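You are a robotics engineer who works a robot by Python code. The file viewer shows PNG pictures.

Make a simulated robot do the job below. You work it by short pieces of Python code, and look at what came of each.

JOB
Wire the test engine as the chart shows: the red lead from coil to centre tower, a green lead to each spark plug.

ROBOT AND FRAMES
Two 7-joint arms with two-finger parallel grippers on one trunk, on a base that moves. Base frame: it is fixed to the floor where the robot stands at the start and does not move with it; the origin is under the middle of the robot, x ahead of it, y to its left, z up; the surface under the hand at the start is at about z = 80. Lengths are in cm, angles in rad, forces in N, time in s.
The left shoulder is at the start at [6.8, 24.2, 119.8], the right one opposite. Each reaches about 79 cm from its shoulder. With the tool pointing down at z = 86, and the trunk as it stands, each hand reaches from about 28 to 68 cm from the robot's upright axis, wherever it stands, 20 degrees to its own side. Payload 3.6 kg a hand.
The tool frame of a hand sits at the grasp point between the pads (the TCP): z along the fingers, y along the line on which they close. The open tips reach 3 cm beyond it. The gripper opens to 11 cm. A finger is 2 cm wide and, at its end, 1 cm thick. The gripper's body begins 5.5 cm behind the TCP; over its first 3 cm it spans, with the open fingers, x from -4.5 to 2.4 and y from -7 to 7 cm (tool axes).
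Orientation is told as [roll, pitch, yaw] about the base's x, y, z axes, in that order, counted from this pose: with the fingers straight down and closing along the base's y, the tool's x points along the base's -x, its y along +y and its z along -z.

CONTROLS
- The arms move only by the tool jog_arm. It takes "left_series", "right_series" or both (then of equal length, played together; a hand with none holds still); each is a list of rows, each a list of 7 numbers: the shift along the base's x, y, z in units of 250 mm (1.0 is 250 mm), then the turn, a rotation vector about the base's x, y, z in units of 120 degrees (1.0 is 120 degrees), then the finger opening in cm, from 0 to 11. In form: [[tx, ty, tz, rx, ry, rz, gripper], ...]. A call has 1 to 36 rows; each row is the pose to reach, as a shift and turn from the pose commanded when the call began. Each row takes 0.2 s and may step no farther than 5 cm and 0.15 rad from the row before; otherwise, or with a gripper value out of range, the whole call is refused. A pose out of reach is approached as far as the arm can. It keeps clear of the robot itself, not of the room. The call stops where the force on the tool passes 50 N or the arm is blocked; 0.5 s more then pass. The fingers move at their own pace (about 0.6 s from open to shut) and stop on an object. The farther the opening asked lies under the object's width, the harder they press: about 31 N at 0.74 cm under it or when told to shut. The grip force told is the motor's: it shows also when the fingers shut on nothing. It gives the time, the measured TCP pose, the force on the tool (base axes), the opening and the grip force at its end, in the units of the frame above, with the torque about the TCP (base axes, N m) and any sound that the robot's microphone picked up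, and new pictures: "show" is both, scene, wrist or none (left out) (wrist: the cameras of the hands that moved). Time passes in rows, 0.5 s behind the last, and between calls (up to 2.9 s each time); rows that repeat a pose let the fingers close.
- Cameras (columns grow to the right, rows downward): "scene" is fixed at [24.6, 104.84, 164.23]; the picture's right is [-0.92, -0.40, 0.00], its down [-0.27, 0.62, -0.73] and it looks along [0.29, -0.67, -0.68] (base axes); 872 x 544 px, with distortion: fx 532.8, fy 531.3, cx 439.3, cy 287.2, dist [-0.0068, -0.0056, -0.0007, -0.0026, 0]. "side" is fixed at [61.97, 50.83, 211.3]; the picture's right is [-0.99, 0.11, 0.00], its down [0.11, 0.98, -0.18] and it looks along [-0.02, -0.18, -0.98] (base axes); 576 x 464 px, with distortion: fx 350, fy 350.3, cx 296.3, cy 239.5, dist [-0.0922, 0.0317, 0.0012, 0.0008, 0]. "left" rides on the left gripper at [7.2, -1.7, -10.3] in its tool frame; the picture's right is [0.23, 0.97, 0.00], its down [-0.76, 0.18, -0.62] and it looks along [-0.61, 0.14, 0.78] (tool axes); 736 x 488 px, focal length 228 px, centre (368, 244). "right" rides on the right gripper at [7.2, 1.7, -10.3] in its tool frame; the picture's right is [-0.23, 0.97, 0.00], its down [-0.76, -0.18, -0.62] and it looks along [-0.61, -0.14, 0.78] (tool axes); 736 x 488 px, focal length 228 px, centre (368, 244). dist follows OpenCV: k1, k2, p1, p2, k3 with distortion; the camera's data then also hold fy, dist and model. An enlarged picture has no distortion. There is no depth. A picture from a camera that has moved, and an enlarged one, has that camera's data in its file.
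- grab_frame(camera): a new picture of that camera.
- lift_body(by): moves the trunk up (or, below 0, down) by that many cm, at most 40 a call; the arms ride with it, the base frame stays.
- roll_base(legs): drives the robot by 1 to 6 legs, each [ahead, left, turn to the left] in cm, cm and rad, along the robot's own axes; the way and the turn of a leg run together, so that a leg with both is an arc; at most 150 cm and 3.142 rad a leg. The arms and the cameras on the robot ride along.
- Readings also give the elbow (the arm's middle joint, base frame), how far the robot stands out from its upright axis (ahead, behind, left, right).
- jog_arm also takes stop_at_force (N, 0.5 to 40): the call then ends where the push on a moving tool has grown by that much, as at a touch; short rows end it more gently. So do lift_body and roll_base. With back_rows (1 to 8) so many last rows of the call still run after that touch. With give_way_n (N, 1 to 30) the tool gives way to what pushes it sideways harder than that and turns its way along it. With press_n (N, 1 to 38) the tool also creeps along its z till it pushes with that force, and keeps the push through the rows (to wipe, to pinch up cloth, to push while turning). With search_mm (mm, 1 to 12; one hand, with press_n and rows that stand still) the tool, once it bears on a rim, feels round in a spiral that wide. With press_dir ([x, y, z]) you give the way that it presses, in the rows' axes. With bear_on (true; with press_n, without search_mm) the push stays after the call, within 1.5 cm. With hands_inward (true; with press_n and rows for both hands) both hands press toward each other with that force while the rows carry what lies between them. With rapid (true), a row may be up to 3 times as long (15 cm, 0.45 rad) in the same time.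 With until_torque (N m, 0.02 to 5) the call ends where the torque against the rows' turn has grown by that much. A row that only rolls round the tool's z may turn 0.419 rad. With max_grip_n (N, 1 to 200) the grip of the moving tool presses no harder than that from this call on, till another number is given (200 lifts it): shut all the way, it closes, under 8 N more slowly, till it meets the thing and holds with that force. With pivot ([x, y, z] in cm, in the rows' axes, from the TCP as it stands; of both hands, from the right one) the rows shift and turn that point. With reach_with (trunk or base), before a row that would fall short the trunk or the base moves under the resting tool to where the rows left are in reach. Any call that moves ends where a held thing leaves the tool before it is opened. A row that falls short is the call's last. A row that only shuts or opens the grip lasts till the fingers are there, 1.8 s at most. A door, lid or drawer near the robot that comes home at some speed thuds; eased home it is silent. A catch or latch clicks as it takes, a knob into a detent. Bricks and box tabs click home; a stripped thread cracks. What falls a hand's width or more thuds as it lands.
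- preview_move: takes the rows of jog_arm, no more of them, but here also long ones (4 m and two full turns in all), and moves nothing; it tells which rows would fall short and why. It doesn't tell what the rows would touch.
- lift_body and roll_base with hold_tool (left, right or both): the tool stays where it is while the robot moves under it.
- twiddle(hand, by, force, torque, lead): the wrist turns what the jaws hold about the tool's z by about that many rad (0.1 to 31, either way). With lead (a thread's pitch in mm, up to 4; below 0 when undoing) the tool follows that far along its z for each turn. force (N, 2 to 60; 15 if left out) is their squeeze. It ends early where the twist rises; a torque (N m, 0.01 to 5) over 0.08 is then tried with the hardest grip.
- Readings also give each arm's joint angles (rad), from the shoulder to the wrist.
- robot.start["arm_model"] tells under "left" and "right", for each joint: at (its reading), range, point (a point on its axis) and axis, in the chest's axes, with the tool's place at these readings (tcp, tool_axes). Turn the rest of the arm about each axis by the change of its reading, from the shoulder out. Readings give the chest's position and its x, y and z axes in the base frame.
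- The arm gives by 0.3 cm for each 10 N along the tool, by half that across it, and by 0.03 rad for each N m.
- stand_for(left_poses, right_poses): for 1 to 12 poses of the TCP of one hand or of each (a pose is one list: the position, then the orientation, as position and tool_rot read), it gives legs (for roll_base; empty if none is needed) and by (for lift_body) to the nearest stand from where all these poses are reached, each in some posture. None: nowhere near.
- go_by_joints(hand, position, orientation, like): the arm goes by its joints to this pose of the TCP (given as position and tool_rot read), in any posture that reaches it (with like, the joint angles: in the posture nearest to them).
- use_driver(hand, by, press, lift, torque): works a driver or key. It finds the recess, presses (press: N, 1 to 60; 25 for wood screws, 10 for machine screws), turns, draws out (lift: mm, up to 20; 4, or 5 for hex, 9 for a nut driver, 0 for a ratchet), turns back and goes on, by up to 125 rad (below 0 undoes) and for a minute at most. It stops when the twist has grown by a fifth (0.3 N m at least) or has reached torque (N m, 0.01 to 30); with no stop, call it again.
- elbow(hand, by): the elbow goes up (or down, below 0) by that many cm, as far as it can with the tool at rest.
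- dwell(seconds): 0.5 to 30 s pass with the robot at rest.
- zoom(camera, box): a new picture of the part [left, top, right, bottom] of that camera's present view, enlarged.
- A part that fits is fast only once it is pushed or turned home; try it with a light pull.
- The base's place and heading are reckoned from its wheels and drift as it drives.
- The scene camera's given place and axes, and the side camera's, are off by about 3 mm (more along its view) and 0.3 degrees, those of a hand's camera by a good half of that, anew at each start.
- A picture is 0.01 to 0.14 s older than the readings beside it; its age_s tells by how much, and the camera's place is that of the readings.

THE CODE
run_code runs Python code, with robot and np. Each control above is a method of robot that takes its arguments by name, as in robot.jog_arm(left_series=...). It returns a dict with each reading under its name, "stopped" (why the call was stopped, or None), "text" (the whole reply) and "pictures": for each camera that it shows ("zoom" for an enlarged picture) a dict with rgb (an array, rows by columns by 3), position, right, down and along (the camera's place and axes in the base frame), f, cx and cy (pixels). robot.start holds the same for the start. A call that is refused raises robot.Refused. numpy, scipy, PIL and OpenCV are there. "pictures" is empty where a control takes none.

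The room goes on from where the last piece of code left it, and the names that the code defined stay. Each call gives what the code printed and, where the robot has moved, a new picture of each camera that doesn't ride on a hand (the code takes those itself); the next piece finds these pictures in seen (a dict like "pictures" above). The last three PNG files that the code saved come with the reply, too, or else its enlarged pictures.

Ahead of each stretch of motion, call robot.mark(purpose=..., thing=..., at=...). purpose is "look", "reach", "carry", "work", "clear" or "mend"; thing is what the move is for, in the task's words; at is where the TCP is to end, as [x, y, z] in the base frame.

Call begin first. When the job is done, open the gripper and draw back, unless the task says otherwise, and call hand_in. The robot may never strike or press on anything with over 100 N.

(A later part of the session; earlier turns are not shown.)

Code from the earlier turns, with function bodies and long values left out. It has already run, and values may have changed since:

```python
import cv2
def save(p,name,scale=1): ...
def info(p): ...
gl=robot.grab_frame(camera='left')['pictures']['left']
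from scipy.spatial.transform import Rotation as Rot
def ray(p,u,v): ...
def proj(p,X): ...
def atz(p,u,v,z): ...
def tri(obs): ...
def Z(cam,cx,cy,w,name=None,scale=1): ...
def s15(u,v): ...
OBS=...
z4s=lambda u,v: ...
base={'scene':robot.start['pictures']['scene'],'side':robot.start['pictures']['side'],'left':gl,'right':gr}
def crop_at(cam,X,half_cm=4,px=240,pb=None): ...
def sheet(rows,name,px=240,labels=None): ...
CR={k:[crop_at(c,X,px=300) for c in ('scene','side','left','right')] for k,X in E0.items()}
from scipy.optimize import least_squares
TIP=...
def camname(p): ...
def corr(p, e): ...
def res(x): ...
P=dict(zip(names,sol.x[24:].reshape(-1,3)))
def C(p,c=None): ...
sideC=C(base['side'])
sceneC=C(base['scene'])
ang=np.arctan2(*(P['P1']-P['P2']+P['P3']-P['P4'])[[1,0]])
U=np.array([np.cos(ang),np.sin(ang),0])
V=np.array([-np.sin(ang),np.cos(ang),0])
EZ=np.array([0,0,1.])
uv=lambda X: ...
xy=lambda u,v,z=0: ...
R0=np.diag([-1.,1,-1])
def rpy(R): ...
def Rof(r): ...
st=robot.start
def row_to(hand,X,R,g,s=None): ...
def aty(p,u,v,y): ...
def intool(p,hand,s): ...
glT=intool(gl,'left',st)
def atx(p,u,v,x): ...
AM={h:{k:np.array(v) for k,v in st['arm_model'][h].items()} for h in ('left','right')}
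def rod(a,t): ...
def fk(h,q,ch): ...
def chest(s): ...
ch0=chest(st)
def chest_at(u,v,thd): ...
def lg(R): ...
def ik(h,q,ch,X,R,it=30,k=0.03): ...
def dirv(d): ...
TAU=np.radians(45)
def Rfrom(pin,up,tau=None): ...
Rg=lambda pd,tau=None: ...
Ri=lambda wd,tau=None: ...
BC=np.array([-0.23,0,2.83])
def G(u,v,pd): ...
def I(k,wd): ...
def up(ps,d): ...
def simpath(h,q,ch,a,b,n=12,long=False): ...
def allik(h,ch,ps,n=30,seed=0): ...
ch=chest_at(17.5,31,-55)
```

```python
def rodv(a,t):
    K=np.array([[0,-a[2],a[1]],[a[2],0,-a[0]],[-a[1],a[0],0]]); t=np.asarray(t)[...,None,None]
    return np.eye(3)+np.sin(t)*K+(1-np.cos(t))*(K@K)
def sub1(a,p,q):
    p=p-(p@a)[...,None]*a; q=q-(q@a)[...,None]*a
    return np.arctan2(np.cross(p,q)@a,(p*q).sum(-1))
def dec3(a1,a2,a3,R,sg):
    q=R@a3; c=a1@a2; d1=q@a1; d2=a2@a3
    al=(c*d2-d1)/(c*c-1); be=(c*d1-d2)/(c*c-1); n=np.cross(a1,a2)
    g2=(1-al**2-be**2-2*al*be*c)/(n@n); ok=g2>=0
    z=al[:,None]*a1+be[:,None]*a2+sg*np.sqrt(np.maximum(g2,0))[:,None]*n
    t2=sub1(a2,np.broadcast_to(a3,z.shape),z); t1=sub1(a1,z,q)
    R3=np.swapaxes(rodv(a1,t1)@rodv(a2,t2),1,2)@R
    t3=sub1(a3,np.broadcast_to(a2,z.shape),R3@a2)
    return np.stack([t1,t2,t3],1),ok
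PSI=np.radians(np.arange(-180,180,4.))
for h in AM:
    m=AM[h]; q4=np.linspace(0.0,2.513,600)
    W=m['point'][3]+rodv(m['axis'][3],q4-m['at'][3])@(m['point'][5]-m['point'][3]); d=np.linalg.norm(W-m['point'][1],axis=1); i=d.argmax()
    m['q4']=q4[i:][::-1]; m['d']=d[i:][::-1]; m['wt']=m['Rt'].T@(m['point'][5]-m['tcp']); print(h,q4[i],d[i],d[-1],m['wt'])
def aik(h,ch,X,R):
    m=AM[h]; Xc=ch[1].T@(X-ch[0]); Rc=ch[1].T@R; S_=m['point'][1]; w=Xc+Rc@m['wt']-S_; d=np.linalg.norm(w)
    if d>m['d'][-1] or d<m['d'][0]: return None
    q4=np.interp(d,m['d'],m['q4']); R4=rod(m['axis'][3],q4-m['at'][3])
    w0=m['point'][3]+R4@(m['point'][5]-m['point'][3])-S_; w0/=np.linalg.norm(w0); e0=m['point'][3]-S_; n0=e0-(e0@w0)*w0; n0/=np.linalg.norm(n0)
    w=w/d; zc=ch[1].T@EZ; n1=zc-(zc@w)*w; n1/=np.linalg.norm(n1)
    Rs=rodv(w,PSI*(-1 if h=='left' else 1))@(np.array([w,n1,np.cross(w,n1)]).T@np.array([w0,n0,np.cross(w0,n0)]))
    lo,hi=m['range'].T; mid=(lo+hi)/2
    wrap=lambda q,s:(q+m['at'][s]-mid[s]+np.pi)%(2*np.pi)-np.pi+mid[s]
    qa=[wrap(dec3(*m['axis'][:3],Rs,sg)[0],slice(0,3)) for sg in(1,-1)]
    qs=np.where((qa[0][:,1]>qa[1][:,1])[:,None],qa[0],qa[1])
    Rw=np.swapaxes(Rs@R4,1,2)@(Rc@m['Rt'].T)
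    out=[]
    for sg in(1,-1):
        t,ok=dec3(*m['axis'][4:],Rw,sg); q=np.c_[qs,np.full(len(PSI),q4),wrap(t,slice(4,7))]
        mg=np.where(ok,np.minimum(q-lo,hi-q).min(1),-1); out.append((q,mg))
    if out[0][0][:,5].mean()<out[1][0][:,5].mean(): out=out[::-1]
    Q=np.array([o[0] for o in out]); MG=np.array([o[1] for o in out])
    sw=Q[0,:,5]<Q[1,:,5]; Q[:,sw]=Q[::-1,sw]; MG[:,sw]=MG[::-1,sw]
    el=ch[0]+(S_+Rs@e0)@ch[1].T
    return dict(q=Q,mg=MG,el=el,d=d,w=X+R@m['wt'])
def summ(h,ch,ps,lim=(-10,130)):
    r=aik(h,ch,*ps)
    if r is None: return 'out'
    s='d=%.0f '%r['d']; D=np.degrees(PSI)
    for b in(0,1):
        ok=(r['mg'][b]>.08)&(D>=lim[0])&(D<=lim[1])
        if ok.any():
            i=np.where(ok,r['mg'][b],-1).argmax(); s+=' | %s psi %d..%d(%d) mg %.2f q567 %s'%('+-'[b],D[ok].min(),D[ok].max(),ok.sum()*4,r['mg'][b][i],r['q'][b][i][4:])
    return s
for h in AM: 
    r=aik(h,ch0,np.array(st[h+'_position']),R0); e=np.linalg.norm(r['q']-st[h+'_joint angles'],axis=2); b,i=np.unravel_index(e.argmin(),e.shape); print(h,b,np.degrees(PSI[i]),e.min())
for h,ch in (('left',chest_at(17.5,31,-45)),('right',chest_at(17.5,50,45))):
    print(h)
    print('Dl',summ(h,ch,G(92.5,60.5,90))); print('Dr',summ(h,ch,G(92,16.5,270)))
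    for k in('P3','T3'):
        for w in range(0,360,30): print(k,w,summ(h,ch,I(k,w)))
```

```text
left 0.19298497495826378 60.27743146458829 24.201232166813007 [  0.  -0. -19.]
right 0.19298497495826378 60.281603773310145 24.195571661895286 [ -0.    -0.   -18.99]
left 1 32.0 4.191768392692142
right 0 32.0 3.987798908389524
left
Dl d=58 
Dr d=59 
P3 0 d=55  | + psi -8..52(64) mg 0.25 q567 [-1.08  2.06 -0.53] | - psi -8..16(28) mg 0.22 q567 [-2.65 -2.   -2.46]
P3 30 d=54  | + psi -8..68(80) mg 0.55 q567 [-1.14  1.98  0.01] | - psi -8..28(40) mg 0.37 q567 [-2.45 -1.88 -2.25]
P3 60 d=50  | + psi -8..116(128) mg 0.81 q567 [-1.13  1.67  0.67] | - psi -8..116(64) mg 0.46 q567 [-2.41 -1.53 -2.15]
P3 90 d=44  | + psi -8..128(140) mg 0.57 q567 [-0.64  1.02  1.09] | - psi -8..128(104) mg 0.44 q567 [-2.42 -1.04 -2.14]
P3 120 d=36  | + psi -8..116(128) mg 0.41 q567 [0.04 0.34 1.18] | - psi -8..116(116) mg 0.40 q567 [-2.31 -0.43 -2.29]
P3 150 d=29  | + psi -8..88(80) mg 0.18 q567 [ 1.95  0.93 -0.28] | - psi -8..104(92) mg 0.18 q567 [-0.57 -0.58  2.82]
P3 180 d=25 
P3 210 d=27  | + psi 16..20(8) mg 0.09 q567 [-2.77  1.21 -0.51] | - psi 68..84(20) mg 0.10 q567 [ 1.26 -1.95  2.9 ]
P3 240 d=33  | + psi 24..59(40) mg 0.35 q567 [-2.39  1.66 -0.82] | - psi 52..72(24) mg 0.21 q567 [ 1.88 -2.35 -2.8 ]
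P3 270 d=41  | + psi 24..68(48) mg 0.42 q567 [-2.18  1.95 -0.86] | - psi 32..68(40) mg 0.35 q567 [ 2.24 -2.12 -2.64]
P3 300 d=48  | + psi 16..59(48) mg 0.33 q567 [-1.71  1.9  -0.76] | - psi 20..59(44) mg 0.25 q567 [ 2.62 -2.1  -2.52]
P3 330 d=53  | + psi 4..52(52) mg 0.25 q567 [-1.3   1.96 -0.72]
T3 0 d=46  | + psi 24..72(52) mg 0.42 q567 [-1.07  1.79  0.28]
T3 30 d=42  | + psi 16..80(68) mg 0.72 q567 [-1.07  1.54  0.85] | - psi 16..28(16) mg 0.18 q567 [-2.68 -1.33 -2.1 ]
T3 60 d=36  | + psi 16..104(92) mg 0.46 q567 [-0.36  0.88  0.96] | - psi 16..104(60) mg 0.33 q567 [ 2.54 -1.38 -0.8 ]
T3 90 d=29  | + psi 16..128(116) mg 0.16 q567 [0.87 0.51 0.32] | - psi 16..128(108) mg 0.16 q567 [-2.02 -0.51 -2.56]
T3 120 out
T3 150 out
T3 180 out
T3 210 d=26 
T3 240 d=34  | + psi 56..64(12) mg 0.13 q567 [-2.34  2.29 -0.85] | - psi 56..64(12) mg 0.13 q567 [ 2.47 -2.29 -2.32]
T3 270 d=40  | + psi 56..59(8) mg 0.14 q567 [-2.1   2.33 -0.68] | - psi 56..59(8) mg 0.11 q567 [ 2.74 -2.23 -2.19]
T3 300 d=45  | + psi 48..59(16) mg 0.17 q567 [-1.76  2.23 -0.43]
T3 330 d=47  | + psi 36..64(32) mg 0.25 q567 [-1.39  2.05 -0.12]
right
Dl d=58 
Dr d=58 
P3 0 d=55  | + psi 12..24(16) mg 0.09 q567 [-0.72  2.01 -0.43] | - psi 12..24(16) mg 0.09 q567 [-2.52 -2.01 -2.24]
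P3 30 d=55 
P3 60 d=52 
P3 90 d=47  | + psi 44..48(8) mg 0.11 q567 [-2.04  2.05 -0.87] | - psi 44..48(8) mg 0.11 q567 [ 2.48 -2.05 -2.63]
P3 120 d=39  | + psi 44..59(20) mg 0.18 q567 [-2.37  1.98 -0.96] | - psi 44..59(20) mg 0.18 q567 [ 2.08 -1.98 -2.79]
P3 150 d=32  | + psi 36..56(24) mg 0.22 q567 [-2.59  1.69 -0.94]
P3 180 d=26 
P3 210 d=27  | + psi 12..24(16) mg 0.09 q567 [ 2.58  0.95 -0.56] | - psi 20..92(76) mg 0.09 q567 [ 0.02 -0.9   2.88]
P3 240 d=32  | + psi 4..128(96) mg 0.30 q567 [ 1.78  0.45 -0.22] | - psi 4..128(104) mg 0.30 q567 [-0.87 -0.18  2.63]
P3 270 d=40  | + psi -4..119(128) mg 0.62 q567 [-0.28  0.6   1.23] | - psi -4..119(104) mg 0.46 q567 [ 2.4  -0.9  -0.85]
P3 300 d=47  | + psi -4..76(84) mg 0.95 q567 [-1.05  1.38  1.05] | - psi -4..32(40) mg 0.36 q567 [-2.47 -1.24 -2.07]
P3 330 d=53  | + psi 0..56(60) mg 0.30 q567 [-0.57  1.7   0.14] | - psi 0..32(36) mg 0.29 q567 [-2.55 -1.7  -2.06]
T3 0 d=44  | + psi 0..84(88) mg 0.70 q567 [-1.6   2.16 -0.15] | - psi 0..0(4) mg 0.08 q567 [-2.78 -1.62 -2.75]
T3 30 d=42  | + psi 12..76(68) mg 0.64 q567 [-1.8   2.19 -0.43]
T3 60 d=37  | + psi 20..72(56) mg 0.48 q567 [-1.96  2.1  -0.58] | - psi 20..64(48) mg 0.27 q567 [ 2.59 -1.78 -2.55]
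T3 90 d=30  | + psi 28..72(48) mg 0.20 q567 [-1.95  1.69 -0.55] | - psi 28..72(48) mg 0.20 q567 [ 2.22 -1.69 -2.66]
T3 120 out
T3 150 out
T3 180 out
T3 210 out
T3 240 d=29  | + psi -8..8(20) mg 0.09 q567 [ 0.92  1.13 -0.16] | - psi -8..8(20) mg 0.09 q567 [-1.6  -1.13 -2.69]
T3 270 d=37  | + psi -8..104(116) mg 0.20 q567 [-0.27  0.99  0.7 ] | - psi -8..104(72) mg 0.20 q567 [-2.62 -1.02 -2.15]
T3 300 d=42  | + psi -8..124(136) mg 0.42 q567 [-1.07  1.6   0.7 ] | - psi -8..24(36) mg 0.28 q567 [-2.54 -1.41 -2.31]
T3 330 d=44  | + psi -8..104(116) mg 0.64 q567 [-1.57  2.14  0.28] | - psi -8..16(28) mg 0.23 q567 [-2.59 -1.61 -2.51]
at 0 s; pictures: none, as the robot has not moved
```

```python
def aik(h,ch,X,R):
    m=AM[h]; Xc=ch[1].T@(X-ch[0]); Rc=ch[1].T@R; S_=m['point'][1]; w=Xc+Rc@m['wt']-S_; d=np.linalg.norm(w)
    if d>m['d'][-1] or d<m['d'][0]: return None
    q4=np.interp(d,m['d'],m['q4']); R4=rod(m['axis'][3],q4-m['at'][3])
    w0=m['point'][3]+R4@(m['point'][5]-m['point'][3])-S_; w0/=np.linalg.norm(w0); e0=m['point'][3]-S_; n0=e0-(e0@w0)*w0; n0/=np.linalg.norm(n0)
    w=w/d; zc=ch[1].T@EZ; n1=zc-(zc@w)*w; n1/=np.linalg.norm(n1)
    Rs=rodv(w,PSI*(-1 if h=='left' else 1))@(np.array([w,n1,np.cross(w,n1)]).T@np.array([w0,n0,np.cross(w0,n0)]))
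    lo,hi=m['range'].T; mid=(lo+hi)/2
    wrap=lambda q,s:(q+m['at'][s]-mid[s]+np.pi)%(2*np.pi)-np.pi+mid[s]
    qa=[wrap(dec3(*m['axis'][:3],Rs,sg)[0],slice(0,3)) for sg in(1,-1)]
    qs=np.where((np.cos(qa[0][:,1])>np.cos(qa[1][:,1]))[:,None],qa[0],qa[1])
    Rw=np.swapaxes(Rs@R4,1,2)@(Rc@m['Rt'].T)
    out=[]
    for sg in(1,-1):
        t,ok=dec3(*m['axis'][4:],Rw,sg); q=np.c_[qs,np.full(len(PSI),q4),wrap(t,slice(4,7))]
        mg=np.where(ok,np.minimum(q-lo,hi-q).min(1),-1); out.append((q,mg))
    Q=np.array([o[0] for o in out]); MG=np.array([o[1] for o in out])
    sw=Q[0,:,5]<Q[1,:,5]; Q[:,sw]=Q[::-1,sw]; MG[:,sw]=MG[::-1,sw]
    el=ch[0]+(S_+Rs@e0)@ch[1].T
    return dict(q=Q,mg=MG,el=el,d=d,w=X+R@m['wt'])
for h in AM: 
    r=aik(h,ch0,np.array(st[h+'_position']),R0); e=np.linalg.norm(r['q']-st[h+'_joint angles'],axis=2); b,i=np.unravel_index(e.argmin(),e.shape); print(h,b,np.degrees(PSI[i]),e.min())
for h,ch in (('left',chest_at(17.5,31,-45)),('right',chest_at(17.5,50,45))):
    print(h)
    print('Dl',summ(h,ch,G(92.5,60.5,90))); print('Dr',summ(h,ch,G(92,16.5,270)))
    for k in('P3','T3'):
        for w in range(0,360,30): print(k,w,summ(h,ch,I(k,w)))
```

```text
left 1 76.0 0.06985111648559146
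right 0 84.0 0.007223359426193087
left
Dl d=58  | + psi 32..128(60) mg 0.53 q567 [-2.33  1.61  1.76] | - psi 32..128(100) mg 0.71 q567 [ 1.67 -1.67 -0.41]
Dr d=59  | + psi 36..128(96) mg 0.62 q567 [-0.48  0.94 -1.89] | - psi 36..128(64) mg 0.62 q567 [ 2.2  -1.18  2.1 ]
P3 0 d=55  | + psi 59..80(24) mg 0.38 q567 [-1.96  2.49 -0.5 ]
P3 30 d=54  | + psi 68..104(40) mg 0.66 q567 [-1.59  2.2   0.08]
P3 60 d=50  | + psi -8..128(80) mg 0.68 q567 [-1.92  2.18  0.7 ] | - psi -8..124(60) mg 0.23 q567 [-2.04 -1.66 -2.32]
P3 90 d=44  | + psi -8..128(48) mg 0.73 q567 [-2.1   2.01  1.3 ] | - psi -8..128(48) mg 0.49 q567 [ 2.38 -2.01 -0.5 ]
P3 120 d=36  | + psi -8..128(40) mg 0.47 q567 [-2.04  1.46  2.07] | - psi -8..128(40) mg 0.47 q567 [ 1.94 -1.46 -0.23]
P3 150 d=29  | + psi -8..128(20) mg 0.18 q567 [ 1.89  1.06 -0.21] | - psi -8..128(40) mg 0.18 q567 [-0.68 -1.06 -2.78]
P3 180 d=25 
P3 210 d=27  | + psi 96..128(36) mg 0.10 q567 [ 2.72  2.32 -2.14] | - psi 84..128(48) mg 0.10 q567 [ 1.29 -2.17  2.8 ]
P3 240 d=33  | - psi 76..84(12) mg 0.28 q567 [ 1.96 -2.56 -2.72]
P3 270 d=41  | + psi 68..68(4) mg 0.17 q567 [-2.67  2.41 -1.16] | - psi 68..76(12) mg 0.34 q567 [ 2.34 -2.52 -2.4 ]
P3 300 d=48  | + psi 64..72(12) mg 0.34 q567 [-2.48  2.52 -1.04] | - psi 64..76(16) mg 0.20 q567 [ 2.66 -2.52 -2.18]
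P3 330 d=53  | + psi 59..72(16) mg 0.31 q567 [-2.16  2.5  -0.82]
T3 0 d=46  | + psi 68..108(44) mg 0.68 q567 [-1.64  2.19  0.39]
T3 30 d=42  | + psi 80..128(52) mg 0.72 q567 [-1.35  1.73  0.95]
T3 60 d=36  | + psi -8..128(48) mg 0.46 q567 [-1.53  1.51  1.58] | - psi -8..128(48) mg 0.39 q567 [ 2.47 -1.73 -0.51]
T3 90 d=29  | + psi -8..128(52) mg 0.16 q567 [ 1.12  1.1  -0.14] | - psi -8..128(52) mg 0.16 q567 [-1.43 -1.1  -2.69]
T3 120 out
T3 150 out
T3 180 out
T3 210 d=26 
T3 240 d=34  | + psi 52..72(24) mg 0.33 q567 [-2.44  2.4  -0.92] | - psi 52..72(24) mg 0.33 q567 [ 2.52 -2.4  -2.24]
T3 270 d=40  | + psi 52..72(24) mg 0.34 q567 [-2.2   2.43 -0.74] | - psi 52..59(12) mg 0.12 q567 [ 2.74 -2.23 -2.19]
T3 300 d=45  | + psi 56..76(24) mg 0.39 q567 [-2.04  2.48 -0.52]
T3 330 d=47  | + psi 59..88(32) mg 0.48 q567 [-1.78  2.35 -0.12]
right
Dl d=58  | + psi 36..128(96) mg 0.65 q567 [-0.5   0.98 -1.95] | - psi 36..128(64) mg 0.65 q567 [ 2.16 -1.27  2.09]
Dr d=58  | + psi 32..128(60) mg 0.54 q567 [-2.27  1.52  1.77] | - psi 32..128(100) mg 0.73 q567 [ 1.66 -1.59 -0.47]
P3 0 d=55  | + psi 52..92(44) mg 0.52 q567 [-1.71  2.35 -0.21]
P3 30 d=55  | + psi 48..76(32) mg 0.36 q567 [-1.94  2.47 -0.67]
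P3 60 d=52  | + psi 52..72(24) mg 0.36 q567 [-2.27  2.51 -0.94]
P3 90 d=47  | + psi 52..72(24) mg 0.35 q567 [-2.44  2.39 -1.05] | - psi 52..76(28) mg 0.35 q567 [ 2.51 -2.39 -2.39]
P3 120 d=39  | + psi 56..68(16) mg 0.22 q567 [-2.64  2.25 -1.15] | - psi 56..80(28) mg 0.41 q567 [ 2.17 -2.45 -2.57]
P3 150 d=32  | + psi 92..92(4) mg 0.19 q567 [ 2.67  2.68 -2.06]
P3 180 d=26 
P3 210 d=27  | - psi 88..128(44) mg 0.09 q567 [ 0.83 -1.16  1.44]
P3 240 d=32  | + psi -8..128(60) mg 0.30 q567 [-2.24  1.18  2.68] | - psi -8..128(60) mg 0.30 q567 [ 1.51 -0.95  0.19]
P3 270 d=40  | + psi -8..128(76) mg 0.62 q567 [-1.75  1.36  1.86] | - psi -8..128(76) mg 0.62 q567 [ 2.16 -1.36 -0.51]
P3 300 d=47  | + psi 80..128(52) mg 0.98 q567 [-1.44  1.61  1.14] | - psi 80..128(52) mg 0.35 q567 [ 2.51 -2.12 -0.63]
P3 330 d=53  | + psi 59..119(64) mg 0.85 q567 [-1.49  2.01  0.46]
T3 0 d=44  | + psi -8..12(24) mg 0.20 q567 [-0.49  1.61 -0.68] | - psi -8..0(12) mg 0.14 q567 [-2.67 -1.61 -2.87]
T3 30 d=42 
T3 60 d=37 
T3 90 d=30 
T3 120 out
T3 150 out
T3 180 out
T3 210 out
T3 240 d=29  | + psi 108..128(24) mg 0.20 q567 [-1.87  1.57  1.99] | - psi 108..128(24) mg 0.20 q567 [ 2.2  -1.57 -0.23]
T3 270 d=37  | + psi 108..128(24) mg 0.48 q567 [-2.06  2.21  1.28] | - psi 108..128(24) mg 0.27 q567 [ 2.59 -1.95 -0.51]
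T3 300 d=42  | + psi -8..124(28) mg 0.40 q567 [-2.07  2.45  0.7 ] | - psi -8..-8(4) mg 0.10 q567 [-2.2  -1.53 -2.55]
T3 330 d=44  | + psi -8..104(28) mg 0.28 q567 [-0.26  1.64 -0.51] | - psi -8..4(16) mg 0.28 q567 [-2.41 -1.64 -2.66]
at 0 s; pictures: none, as the robot has not moved
```

```python
DP=np.degrees(PSI)
def rngs(h,ch,ps,b=0,th=.1):
    r=aik(h,ch,*ps)
    if r is None: return 'out'
    ok=(r['mg'][b]>th)&(DP>=10)&(DP<=150)
    if not ok.any(): return 'd=%.1f none'%r['d']
    i=np.where(ok,r['mg'][b],-1).argmax()
    return 'd=%.1f psi %d..%d(%d) best %d mg %.2f q %s el %s'%(r['d'],DP[ok].min(),DP[ok].max(),ok.sum()*4,DP[i],r['mg'][b][i],r['q'][b][i],uv(r['el'][i]).round())
def mgn(h,ch,ps,b=0):
    r=aik(h,ch,*ps)
    if r is None: return -1
    return min(r['mg'][b][(DP>=30)&(DP<=120)].max(),(60.2-r['d'])/8)
out=[]
for u in (10,14,17.5):
  for v in range(8,32,3):
    for th in range(0,50,5):
        ch=chest_at(u,v,th)
        ms=[mgn('right',ch,G(95.9,-8.7,0)),mgn('right',ch,G(94.2,-22.3,-11)),mgn('right',ch,G(51.7,-8.7,180)),mgn('right',ch,G(51,-13.5,169)),mgn('right',ch,G(54.5,.7,270)),mgn('right',ch,G(43.6,11,90)),mgn('right',ch,G(48,-2,245)),
            max(mgn('right',ch,I('P2',w)) for w in(200,225,250)),max(mgn('right',ch,I('P1',w)) for w in(230,250,270)),mgn('right',ch,I('T2',200)),mgn('right',ch,I('T1',200)),mgn('right',ch,I('T4',180)),mgn('right',ch,I('P4',200)),mgn('right',ch,I('CO',270)),mgn('left',ch,I('TC',180),1)]
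        out.append((min(ms),u,v,th,np.array(ms)))
out.sort(key=lambda o:-o[0])
for o in out[:10]: print(o)
for stand in ((17.5,52,45),(18,52,40),(18,55,50)):
    ch=chest_at(*stand); print(stand)
    for n,ps in dict(Dl=G(92.5,60.5,90),P3_0=I('P3',0),P3_330=I('P3',330),P3_300=I('P3',300),Dr=G(92,24.5,270),T3_270=I('T3',270),T3_250=I('T3',250)).items(): print(n,rngs('right',ch,ps))
```

```text
(np.float64(0.14218810957216155), 10, 14, 30, array([0.3 , 0.22, 0.17, 0.15, 0.35, 0.14, 0.2 , 0.43, 1.12, 0.19, 0.24,
       0.35, 0.35, 0.95, 0.4 ]))
(np.float64(0.13793037706296252), 14, 20, 20, array([0.33, 0.17, 0.2 , 0.19, 0.3 , 0.14, 0.18, 0.44, 1.13, 0.15, 0.18,
       0.36, 0.27, 1.1 , 0.5 ]))
(np.float64(0.12829386798274678), 14, 17, 20, array([0.38, 0.29, 0.17, 0.15, 0.33, 0.13, 0.17, 0.41, 1.17, 0.2 , 0.25,
       0.39, 0.22, 1.03, 0.59]))
(np.float64(0.12271652295646535), 14, 17, 15, array([0.18, 0.12, 0.17, 0.18, 0.37, 0.17, 0.23, 0.47, 1.  , 0.25, 0.23,
       0.35, 0.12, 0.78, 0.55]))
(np.float64(0.12125566604471327), 10, 8, 30, array([0.33, 0.38, 0.12, 0.13, 0.4 , 0.16, 0.2 , 0.41, 1.17, 0.28, 0.26,
       0.4 , 0.18, 0.76, 0.55]))
(np.float64(0.12097119979120352), 10, 11, 30, array([0.32, 0.31, 0.14, 0.12, 0.35, 0.15, 0.22, 0.41, 1.17, 0.23, 0.25,
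       0.38, 0.28, 0.87, 0.47]))
(np.float64(0.11822603439990553), 10, 8, 35, array([0.45, 0.46, 0.13, 0.12, 0.34, 0.12, 0.2 , 0.35, 1.09, 0.23, 0.27,
       0.37, 0.31, 1.  , 0.43]))
(np.float64(0.11640066864041332), 14, 14, 20, array([0.4 , 0.38, 0.12, 0.12, 0.35, 0.13, 0.19, 0.39, 1.15, 0.26, 0.27,
       0.36, 0.14, 0.95, 0.6 ]))
(np.float64(0.11612394476136778), 10, 14, 35, array([0.44, 0.32, 0.13, 0.18, 0.31, 0.12, 0.17, 0.39, 1.14, 0.12, 0.2 ,
       0.31, 0.36, 1.07, 0.28]))
(np.float64(0.11388436336623364), 17.5, 23, 10, array([0.29, 0.11, 0.18, 0.23, 0.28, 0.15, 0.2 , 0.46, 1.08, 0.17, 0.17,
       0.35, 0.16, 1.07, 0.45]))
(17.5, 52, 45)
Dl d=58.2 psi 36..148(116) best 59 mg 0.68 q [ 1.32  0.95 -1.87  0.72 -0.51  0.99 -1.97] el [ 69.  36. 111.]
P3_0 d=55.1 psi 52..88(40) best 68 mg 0.50 q [ 1.74  1.1  -2.02  1.03 -1.74  2.36 -0.24] el [ 70.  32. 119.]
P3_330 d=52.6 psi 64..119(60) best 80 mg 0.82 q [ 1.4   1.36 -1.52  1.22 -1.52  2.05  0.41] el [ 67.  25. 117.]
P3_300 d=47.4 psi 80..144(68) best 104 mg 0.99 q [-0.15  1.24  0.34  1.53 -1.68  1.83  1.09] el [ 60.  19. 110.]
Dr d=57.5 psi 36..148(76) best 148 mg 0.69 q [0.64 0.71 0.16 0.8  2.18 2.08 1.06] el [ 64.  35. 101.]
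T3_270 d=37.8 psi 108..140(36) best 132 mg 0.49 q [-0.61  0.58  1.4   1.98 -2.19  2.38  1.13] el [ 42.  14. 101.]
T3_250 d=33.4 psi 108..148(44) best 124 mg 0.35 q [-0.78  0.44  1.45  2.16 -1.95  1.9   1.65] el [ 36.  13. 103.]
(18, 52, 40)
Dl d=59.0 psi 36..148(116) best 59 mg 0.57 q [ 1.35  0.79 -1.92  0.6  -0.51  1.04 -1.98] el [ 69.  37. 111.]
P3_0 d=56.0 psi 48..88(44) best 68 mg 0.47 q [ 1.71  0.95 -2.    0.95 -1.75  2.39 -0.26] el [ 70.  33. 119.]
P3_330 d=53.3 psi 56..119(68) best 80 mg 0.82 q [ 1.51  1.22 -1.63  1.17 -1.51  2.04  0.43] el [ 67.  25. 117.]
P3_300 d=47.8 psi 72..144(76) best 80 mg 1.01 q [ 1.16  1.48 -1.29  1.5  -1.21  1.48  1.08] el [ 62.  18. 118.]
Dr d=58.2 psi 36..148(76) best 148 mg 0.67 q [ 0.77  0.64 -0.01  0.73  2.19  2.06  1.1 ] el [ 64.  35. 102.]
T3_270 d=37.1 psi 104..144(44) best 128 mg 0.50 q [-0.61  0.67  1.28  2.01 -2.06  2.21  1.27] el [ 41.  12. 103.]
T3_250 d=32.6 psi 108..148(44) best 119 mg 0.32 q [-0.8   0.54  1.34  2.2  -1.88  1.76  1.75] el [ 35.  11. 104.]
(18, 55, 50)
Dl d=56.6 psi 36..148(116) best 64 mg 0.86 q [ 1.11  1.19 -1.59  0.89 -0.63  0.96 -1.96] el [ 70.  36. 112.]
P3_0 d=53.2 psi 64..88(28) best 72 mg 0.47 q [ 1.72  1.36 -1.95  1.17 -1.85  2.39 -0.25] el [ 70.  33. 119.]
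P3_330 d=51.4 psi 76..112(40) best 76 mg 0.82 q [-0.23  1.55  0.05  1.29 -1.5   2.05  0.34] el [ 66.  27. 118.]
P3_300 d=46.9 psi 12..140(64) best 116 mg 0.73 q [-0.39  1.03  0.79  1.55 -1.98  2.13  0.92] el [ 59.  23. 106.]
Dr d=56.4 psi 36..148(76) best 148 mg 0.69 q [0.41 0.75 0.44 0.92 2.18 2.05 0.99] el [63. 37. 99.]
T3_270 d=40.3 psi 112..136(28) best 128 mg 0.39 q [-0.76  0.49  1.56  1.87 -2.19  2.45  0.94] el [ 41.  18. 103.]
T3_250 d=36.3 psi 112..148(40) best 136 mg 0.47 q [-0.65  0.33  1.65  2.05 -2.22  2.31  1.31] el [ 38.  21. 100.]
at 0 s; pictures: none, as the robot has not moved
```

```python
from scipy.optimize import minimize
DIM=dict(r=0.8,L=2.8,pr=0.27,pl=1.4)
def masks(q,col):
    a=cv2.GaussianBlur(np.asarray(q['rgb']).astype(np.float32),(0,0),0.7); R_,G_,B_=a[...,0],a[...,1],a[...,2]
    sg=lambda x,w:np.clip(x/w,-1,1)
    if col=='g':
        boot=np.minimum(sg(0.66-B_/(G_+1),.1),sg(0.66-R_/(G_+1),.2))
    else: boot=sg(0.52-G_/(R_+1),.15)
    pin=np.minimum(np.minimum(sg(0.58-B_/(R_+1),.15),sg(R_/(G_+1)-.85,.3)),sg(G_/(R_+1)-.5,.12))
    fing=(R_/(G_+1)<0.8)&(B_/(G_+1)>0.70)&(B_>R_*1.08)
    fing=cv2.morphologyEx(fing.astype(np.uint8),cv2.MORPH_OPEN,np.ones((5,5),np.uint8))>0
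    boot[fing]=0; pin[fing]=0
    return boot,pin
def projn(p,X):
    c=np.linalg.solve(np.array([p['right'],p['down'],p['along']]).T,(np.atleast_2d(X)-p['position']).T).T
    return np.c_[p['cx']+p['f']*c[:,0]/c[:,2],p['cy']+p['f']*c[:,1]/c[:,2]]
TH=np.linspace(0,2*np.pi,28,endpoint=False)
def polys(q,c,a,D=None):
    D=D or DIM
    e1=np.cross(a,[.3,.5,.81]); e1/=np.linalg.norm(e1); e2=np.cross(a,e1); ring=np.outer(np.cos(TH),e1)+np.outer(np.sin(TH),e2)
    hl=lambda L:cv2.convexHull(projn(q,np.vstack([c+s*a+r*ring for s,r in L])).astype(np.float32))[:,0]
    h=D['L']/2
    return hl([(-h,D['r']),(h,D['r'])]),hl([(-h,.55),(-h-1,.36)]),hl([(h,D['pr']),(h+D['pl']-.22,D['pr']),(h+D['pl'],D['pr']*.45)])
def score(q,mk,c,a,D=None):
    pb,pc,pp=polys(q,c,a,D); sh=mk[0].shape
    def dr(ps):
        m=np.zeros((sh[0]*2,sh[1]*2),np.uint8)
        for p_ in ps: cv2.fillConvexPoly(m,np.round((p_*2+.5)*16).astype(np.int32),255,cv2.LINE_8,4)
        return cv2.resize(m,(sh[1],sh[0]),interpolation=cv2.INTER_AREA).astype(np.float32)/255
    mb=dr([pb,pc]); mp=dr([pp])
    if np.dot(q['position']-(c+a*1.4),a)>0: mb=mb*(1-mp)
    else: mp=mp*(1-mb)
    return float((mb*mk[0]).sum()+(mp*mk[1]).sum())
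def nm(f,x0,st_,n=2):
    x=np.array(x0,float)
    for i in range(n):
        x=minimize(f,x,method='Nelder-Mead',options=dict(initial_simplex=np.vstack([x,x+np.diag(st_)/(1+2*i)]),xatol=1e-3,fatol=.5,maxfev=500)).x
    return x
def overlay(q,c,a,D=None):
    im=np.ascontiguousarray(q['rgb']).astype(np.uint8).copy()
    for p_ in polys(q,c,a,D): cv2.polylines(im,[np.round(p_*16).astype(np.int32)],True,(255,0,255),1,cv2.LINE_AA,4)
    return dict(q,rgb=im)
PD0=dict(A_far=-11,A_near=169,B_far=0,B_near=180,C_r=270,C_l=90,D_r=270,D_l=90,R_r=270,R_l=90)
END={};rows=[]
for k in PD0:
    qs=[C(q) for q,t_ in zip(CR[k],TIP[k]) if t_ and not(k in('D_l',) and q['cam']!='side')]; mk=[masks(q,'r' if k[0]=='R' else 'g') for q in qs]
    c0=P[k]-2.55*dirv(PD0[k])
    if len(qs)==4:
        f=lambda x:-sum(score(q,m,x[:3],dirv(x[3]),dict(r=x[4],L=x[5],pr=x[6],pl=x[7])) for q,m in zip(qs,mk))
        x=nm(f,[*c0,PD0[k],.8,2.8,.27,1.4],[.1,.1,.1,3,.05,.1,.03,.1]); END[k]=(x[:3],x[3]); print(k,uv(x[:3]),x[3:].round(3).tolist())
    else:
        f=lambda x:-sum(score(q,m,np.r_[x[:2],81.03],dirv(x[2])) for q,m in zip(qs,mk))
        x=nm(f,[*c0[:2],PD0[k]],[.1,.1,3]); END[k]=(np.r_[x[:2],81.03],x[2]); print(k,uv(END[k][0]),x[2])
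    if k in('C_l','R_r','D_l'): rows.append([overlay(q,END[k][0],dirv(END[k][1])) for q in qs])
sheet(rows,'a.png',300)
```

```text
A_far [ 94.22 -22.3   81.03] -11.61476510837178
A_near [ 50.89 -13.54  80.98] [168.627, 0.799, 2.806, 0.294, 1.411]
B_far [95.91 -8.67 81.03] -0.012109657634931794
B_near [51.67 -8.7  80.99] [179.972, 0.797, 2.791, 0.293, 1.415]
C_r [ 43.64 -33.29  81.03] 269.9008666937485
C_l [43.62 10.96 81.02] [89.923, 0.796, 2.789, 0.285, 1.41]
D_r [92.01 16.37 81.03] 269.4899052333943
D_l [92.48 60.6  81.03] 89.30838821537509
R_r [55.49  0.63 81.02] [269.985, 0.799, 2.8, 0.279, 1.394]
R_l [55.48 32.89 81.01] [89.953, 0.8, 2.82, 0.282, 1.395]
at 0 s; pictures: a.png
```

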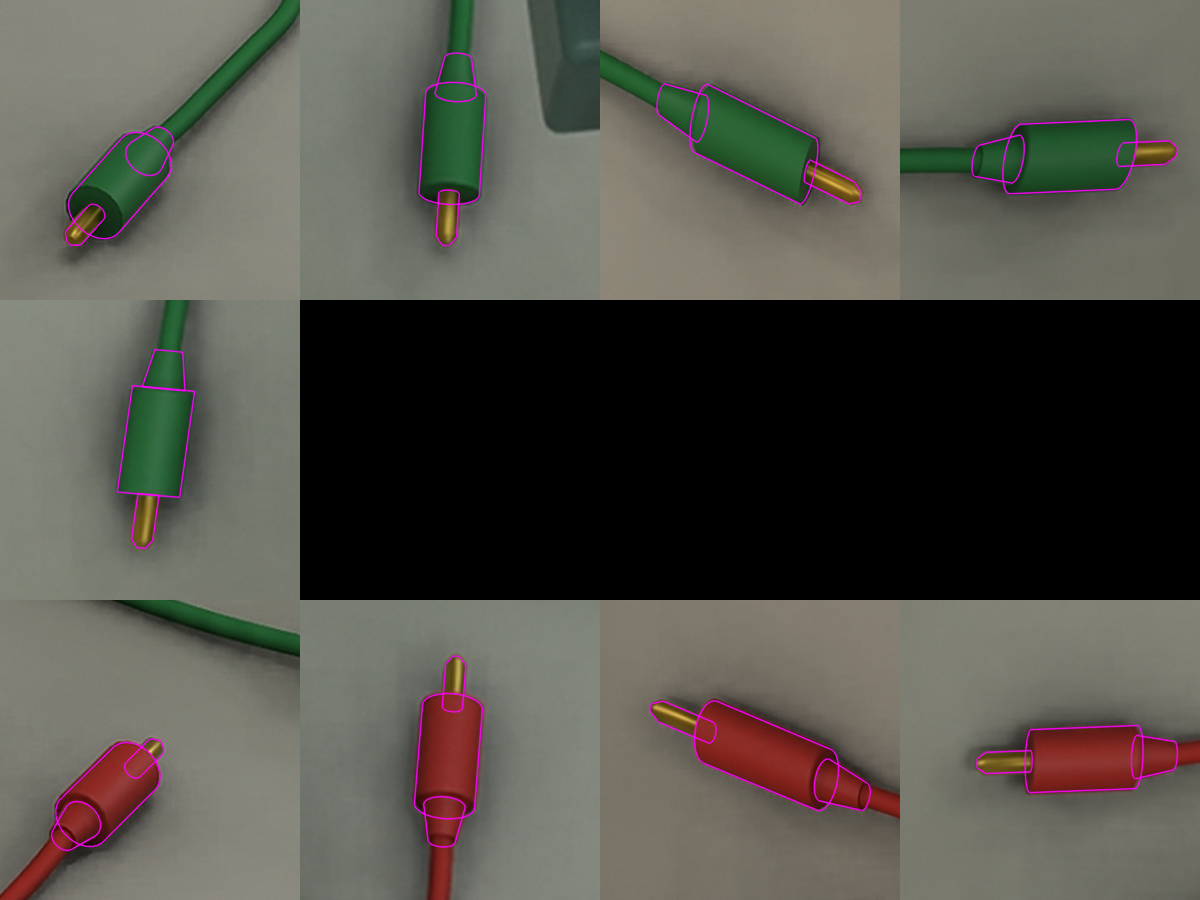

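```python
DIM['pr']=0.28
def fingers_ov(q,Xt,Rt,w):
    im=np.ascontiguousarray(q['rgb']).astype(np.uint8).copy()
    for s in(1,-1):
        for y in(w/2,w/2+1):
            pts=np.array([[1,s*y,0],[1,s*y,3],[-1,s*y,3],[-1,s*y,0]])@Rt.T+Xt
            cv2.polylines(im,[np.round(projn(q,pts)*16).astype(np.int32)],False,(255,255,0),1,cv2.LINE_AA,4)
    return dict(q,rgb=im)
rows=[]
for h in('right','left'):
    Xt=np.array(st[h+'_position']);Rt=Rof(st[h+'_tool_rot'])
    rows.append([fingers_ov(C(crop_at(h,Xt+Rt@[0,s*5.5,2],2.5,550)),Xt,Rt,11) for s in(-1,1)])
    print(h,intool(base[h],h,st)['position'],intool(C(base[h]),h,st)['position'])
sheet(rows,'a.png',550)
```

```text
right [  7.26   1.72 -10.4 ] [  7.37   1.67 -10.41]
left [  7.25  -1.86 -10.33] [  7.04  -1.72 -10.2 ]
at 0 s; pictures: a.png
```

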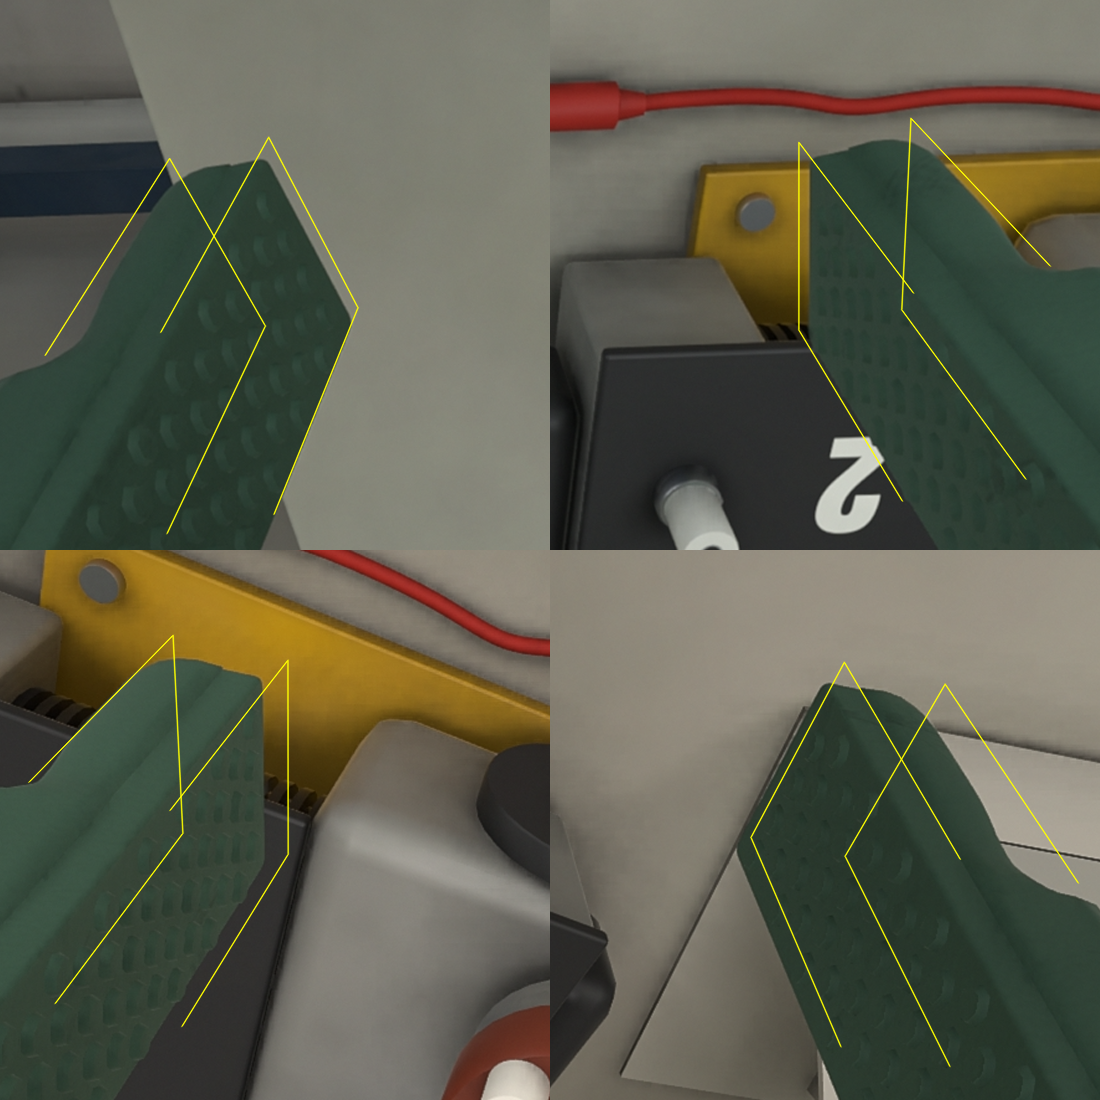

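```python
def leg_to(cur,X,hd):
    d=rod(EZ,-cur[2])@(np.array([X[0]-cur[0],X[1]-cur[1],0])); th=hd-cur[2]
    if abs(th)>1e-4: d=rod(EZ,-th/2)@d*(th/2)/np.sin(th/2)
    return [float(d[0]),float(d[1]),float(th)]
def show(s,h='right'):
    print('t',s['clock'],'stop',s['stopped'],'| uv',uv(np.array(s[h+'_position'])),'F',s[h+'_force'],'w',s[h+'_grip_width'],'gf',s[h+'_gripper_force'],'\n q',s[h+'_joint angles'],'elbow',uv(np.array(s[h+'_elbow'])),'chest',uv(np.array(s['chest position'])))
leg=leg_to([0,0,0],xy(18,52),ang+np.radians(45)); print(leg)
robot.mark(purpose='reach',thing='green lead for spark plug 3',at=G(92.48,60.6,89.3)[0].tolist())
cur=robot.roll_base(legs=[leg]); print(cur['text']); print(uv(np.array(cur['robot x, y, heading'])))
```

```text
[40.85093420107268, 38.08673020970005, 0.5964820978917083]
clock: 5.9
left_position: [53.96, 89.88, 122.47]
left_tool_rot: [-0.001, 0.001, 0.612]
left_force: [0.3, 0.3, -1.0]
left_torque: [-0.01, -0.01, 0.01]
left_grip_width: 10.98
left_gripper_force: 0.0
left_joint angles: [2.356, 0.674, -1.754, 1.695, 2.852, -2.161, 1.772]
left_elbow: [26.98, 98.59, 135.3]
right_position: [71.82, 56.4, 123.46]
right_tool_rot: [0.0, 0.001, 0.614]
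right_force: [0.3, 0.7, 0.9]
right_torque: [0.0, -0.01, 0.01]
right_grip_width: 11.0
right_gripper_force: 0.1
right_joint angles: [2.318, 0.752, -1.588, 1.862, -1.848, 2.286, -2.798]
right_elbow: [75.29, 28.84, 134.12]
trunk travel left (down, up): [-31.4, 44.9]
robot x, y, heading: [28.04, 48.45, 0.616]
stands out: [50.5, 28.3, 48.4, 49.6]
chest position: [31.94, 51.5, 120.1]
chest axes: [[0.8098, 0.5708, -0.1358], [-0.5761, 0.8174, 0.0], [0.111, 0.0783, 0.9907]]
[18.44 52.85  0.62]
at 6 s; pictures: scene, side
```

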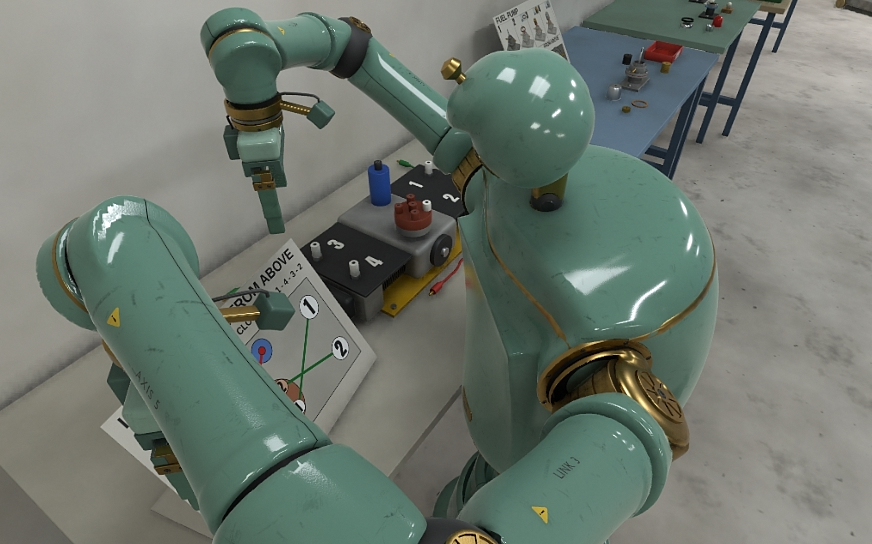

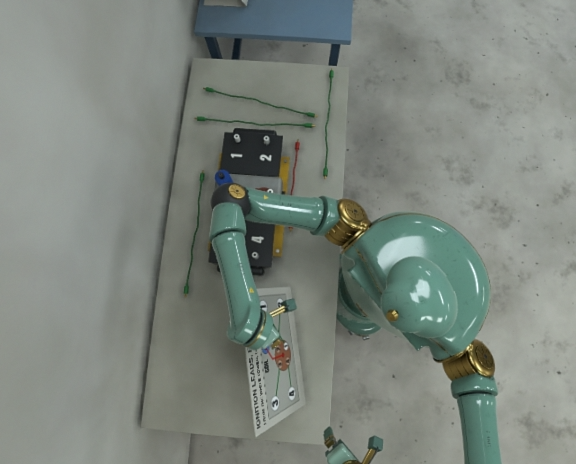

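```python
OFF=np.zeros(4)   # robot readings -> world: dx, dy, dz, dheading (about PIV)
PIV=P['TC'].copy()
def w2r(X,R=None,off=None):
    o=OFF if off is None else off; Rz=rod(EZ,-o[3]); Y=PIV+Rz@(np.array(X)-o[:3]-PIV)
    return Y if R is None else (Y,Rz@R)
def r2w(X,R=None,off=None):
    o=OFF if off is None else off; Rz=rod(EZ,o[3]); Y=PIV+o[:3]+Rz@(np.array(X)-PIV)
    return Y if R is None else (Y,Rz@R)
def camw(q,off=None):
    q=dict(q); q['position'],M=r2w(q['position'],np.array([q['right'],q['down'],q['along']]).T,off); q['right'],q['down'],q['along']=M.T; return q
def frame(cam):
    p=robot.grab_frame(camera=cam)['pictures'][cam]; p['cam']=cam; return p
def find_hole(q,X):
    a=cv2.GaussianBlur(q['rgb'].astype(np.float32),(0,0),.8); g=a.max(2)
    d=X-q['position']; dep=d@q['along']; 
    ring=projn(q,X+.31*np.c_[np.cos(TH),np.sin(TH),0*TH]).astype(np.float32); A=cv2.contourArea(ring); c0=projn(q,X)[0]
    best=None
    for th in(50,60,70,80,90):
        n,lab,stt,cen=cv2.connectedComponentsWithStats(((g<th)&(a[...,0]<a[...,1]*1.35+4)).astype(np.uint8),connectivity=4)
        for i in range(1,n):
            if .55*A<stt[i,4]<1.5*A and stt[i,2]<1.35*np.ptp(ring[:,0])+2 and stt[i,3]<1.35*np.ptp(ring[:,1])+2:
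                sc=np.linalg.norm(cen[i]-c0)/np.sqrt(A)+abs(np.log(stt[i,4]/A))
                if best is None or sc<best[0]: best=(sc,cen[i])
    return None if best is None else best[1]
def holes(h,ks,half=2,px=240,name='a.png'):
    pb=frame(h); out={}; ims=[]
    for k in ks:
        X=w2r(P[k])
        if (X-pb['position'])@pb['along']<3: continue
        q=crop_at(h,X,half,px,pb)
        if q is None: continue
        c=find_hole(C(q),X); im=q['rgb'].copy()
        if c is not None: out[k]=(info(q),c); cv2.drawMarker(im,tuple(int(round(t)) for t in c),(0,255,255),cv2.MARKER_CROSS,8)
        cv2.drawMarker(im,tuple(int(round(t)) for t in projn(C(q),X)[0]),(255,0,255),cv2.MARKER_TILTED_CROSS,6)
        cv2.putText(im,k,(3,15),0,.5,(255,255,0)); ims.append(dict(q,rgb=im))
    if ims and name: sheet([ims[i:i+5] for i in range(0,len(ims),5)],name,px)
    return out,pb
SK=list(OBS)
hs,pb=holes('right',SK,2.5); save(pb,'b.png',1.3); print(intool(pb,'right',cur)['position'])
```

```text
[  7.31   1.72 -10.26]
at 6 s; pictures: a.png, b.png
```

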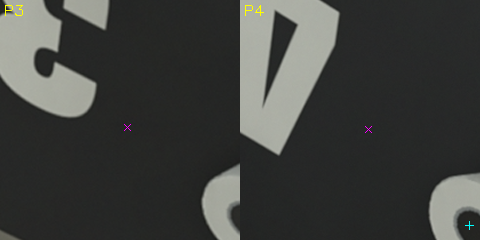

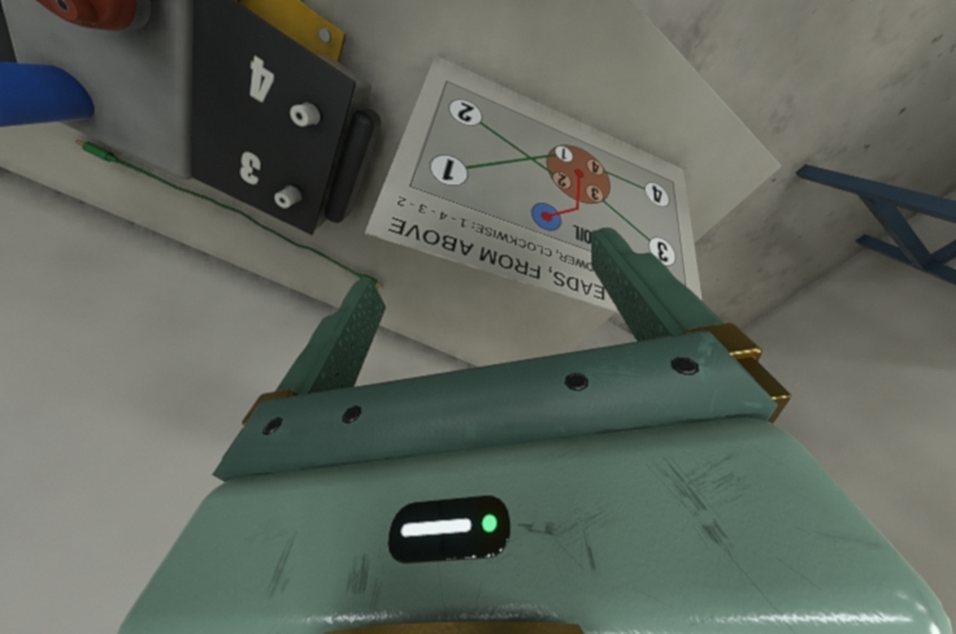

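```python
def fit_off(obs,dz=True,prior=None,verbose=True):
    # obs: (X, cam(corrected), pixel, sigma_px)
    o0=OFF.copy(); pr=np.array(prior if prior is not None else [3,3,.3 if dz else 1e-3,.05])
    f=lambda o:np.r_[np.concatenate([(projn(q,w2r(X,off=o))[0]-c)/s for X,q,c,s in obs]),(o-o0)/pr]
    so=least_squares(f,o0)
    if verbose: print('off',so.x[:3],np.degrees(so.x[3]).round(2),'res',so.fun[:-4].round(1))
    return so.x
OFF=fit_off([(P[k],C(pb),np.array(c)/1.3,1) for k,c in dict(P4=(302,114),P3=(283,198),D_r=(79,143),D_l=(380,285)).items()])
hs,pb=holes('right',SK,2.5)
q=crop_at('right',w2r(END['D_r'][0]),5,300,pb); q2=crop_at('right',w2r(END['D_l'][0]),4,300,pb)
OFF=fit_off([(P[k],C(q_),c,1) for k,(q_,c) in hs.items()],prior=[1,1,.3,.02])
sheet([[overlay(camw(C(q)),END['D_r'][0],dirv(END['D_r'][1])),overlay(camw(C(q2)),END['D_l'][0],dirv(END['D_l'][1]))]],'b.png',300)
print('true base',uv(r2w(np.r_[cur['robot x, y, heading'][:2],0])),np.degrees(cur['robot x, y, heading'][2]+OFF[3]-ang))
```

```text
off [-1.37 -1.94  0.17] -1.36 res [-1.6  0.4  0.2  0.8  0.3 -1.5  2.1  0.4]
off [-1.44 -1.99 -0.05] -1.2 res [ 0.1 -0.2 -0.1  0.2]
true base [17.93 51.6  -0.05] 44.91940209246686
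at 6 s; pictures: a.png, b.png
```

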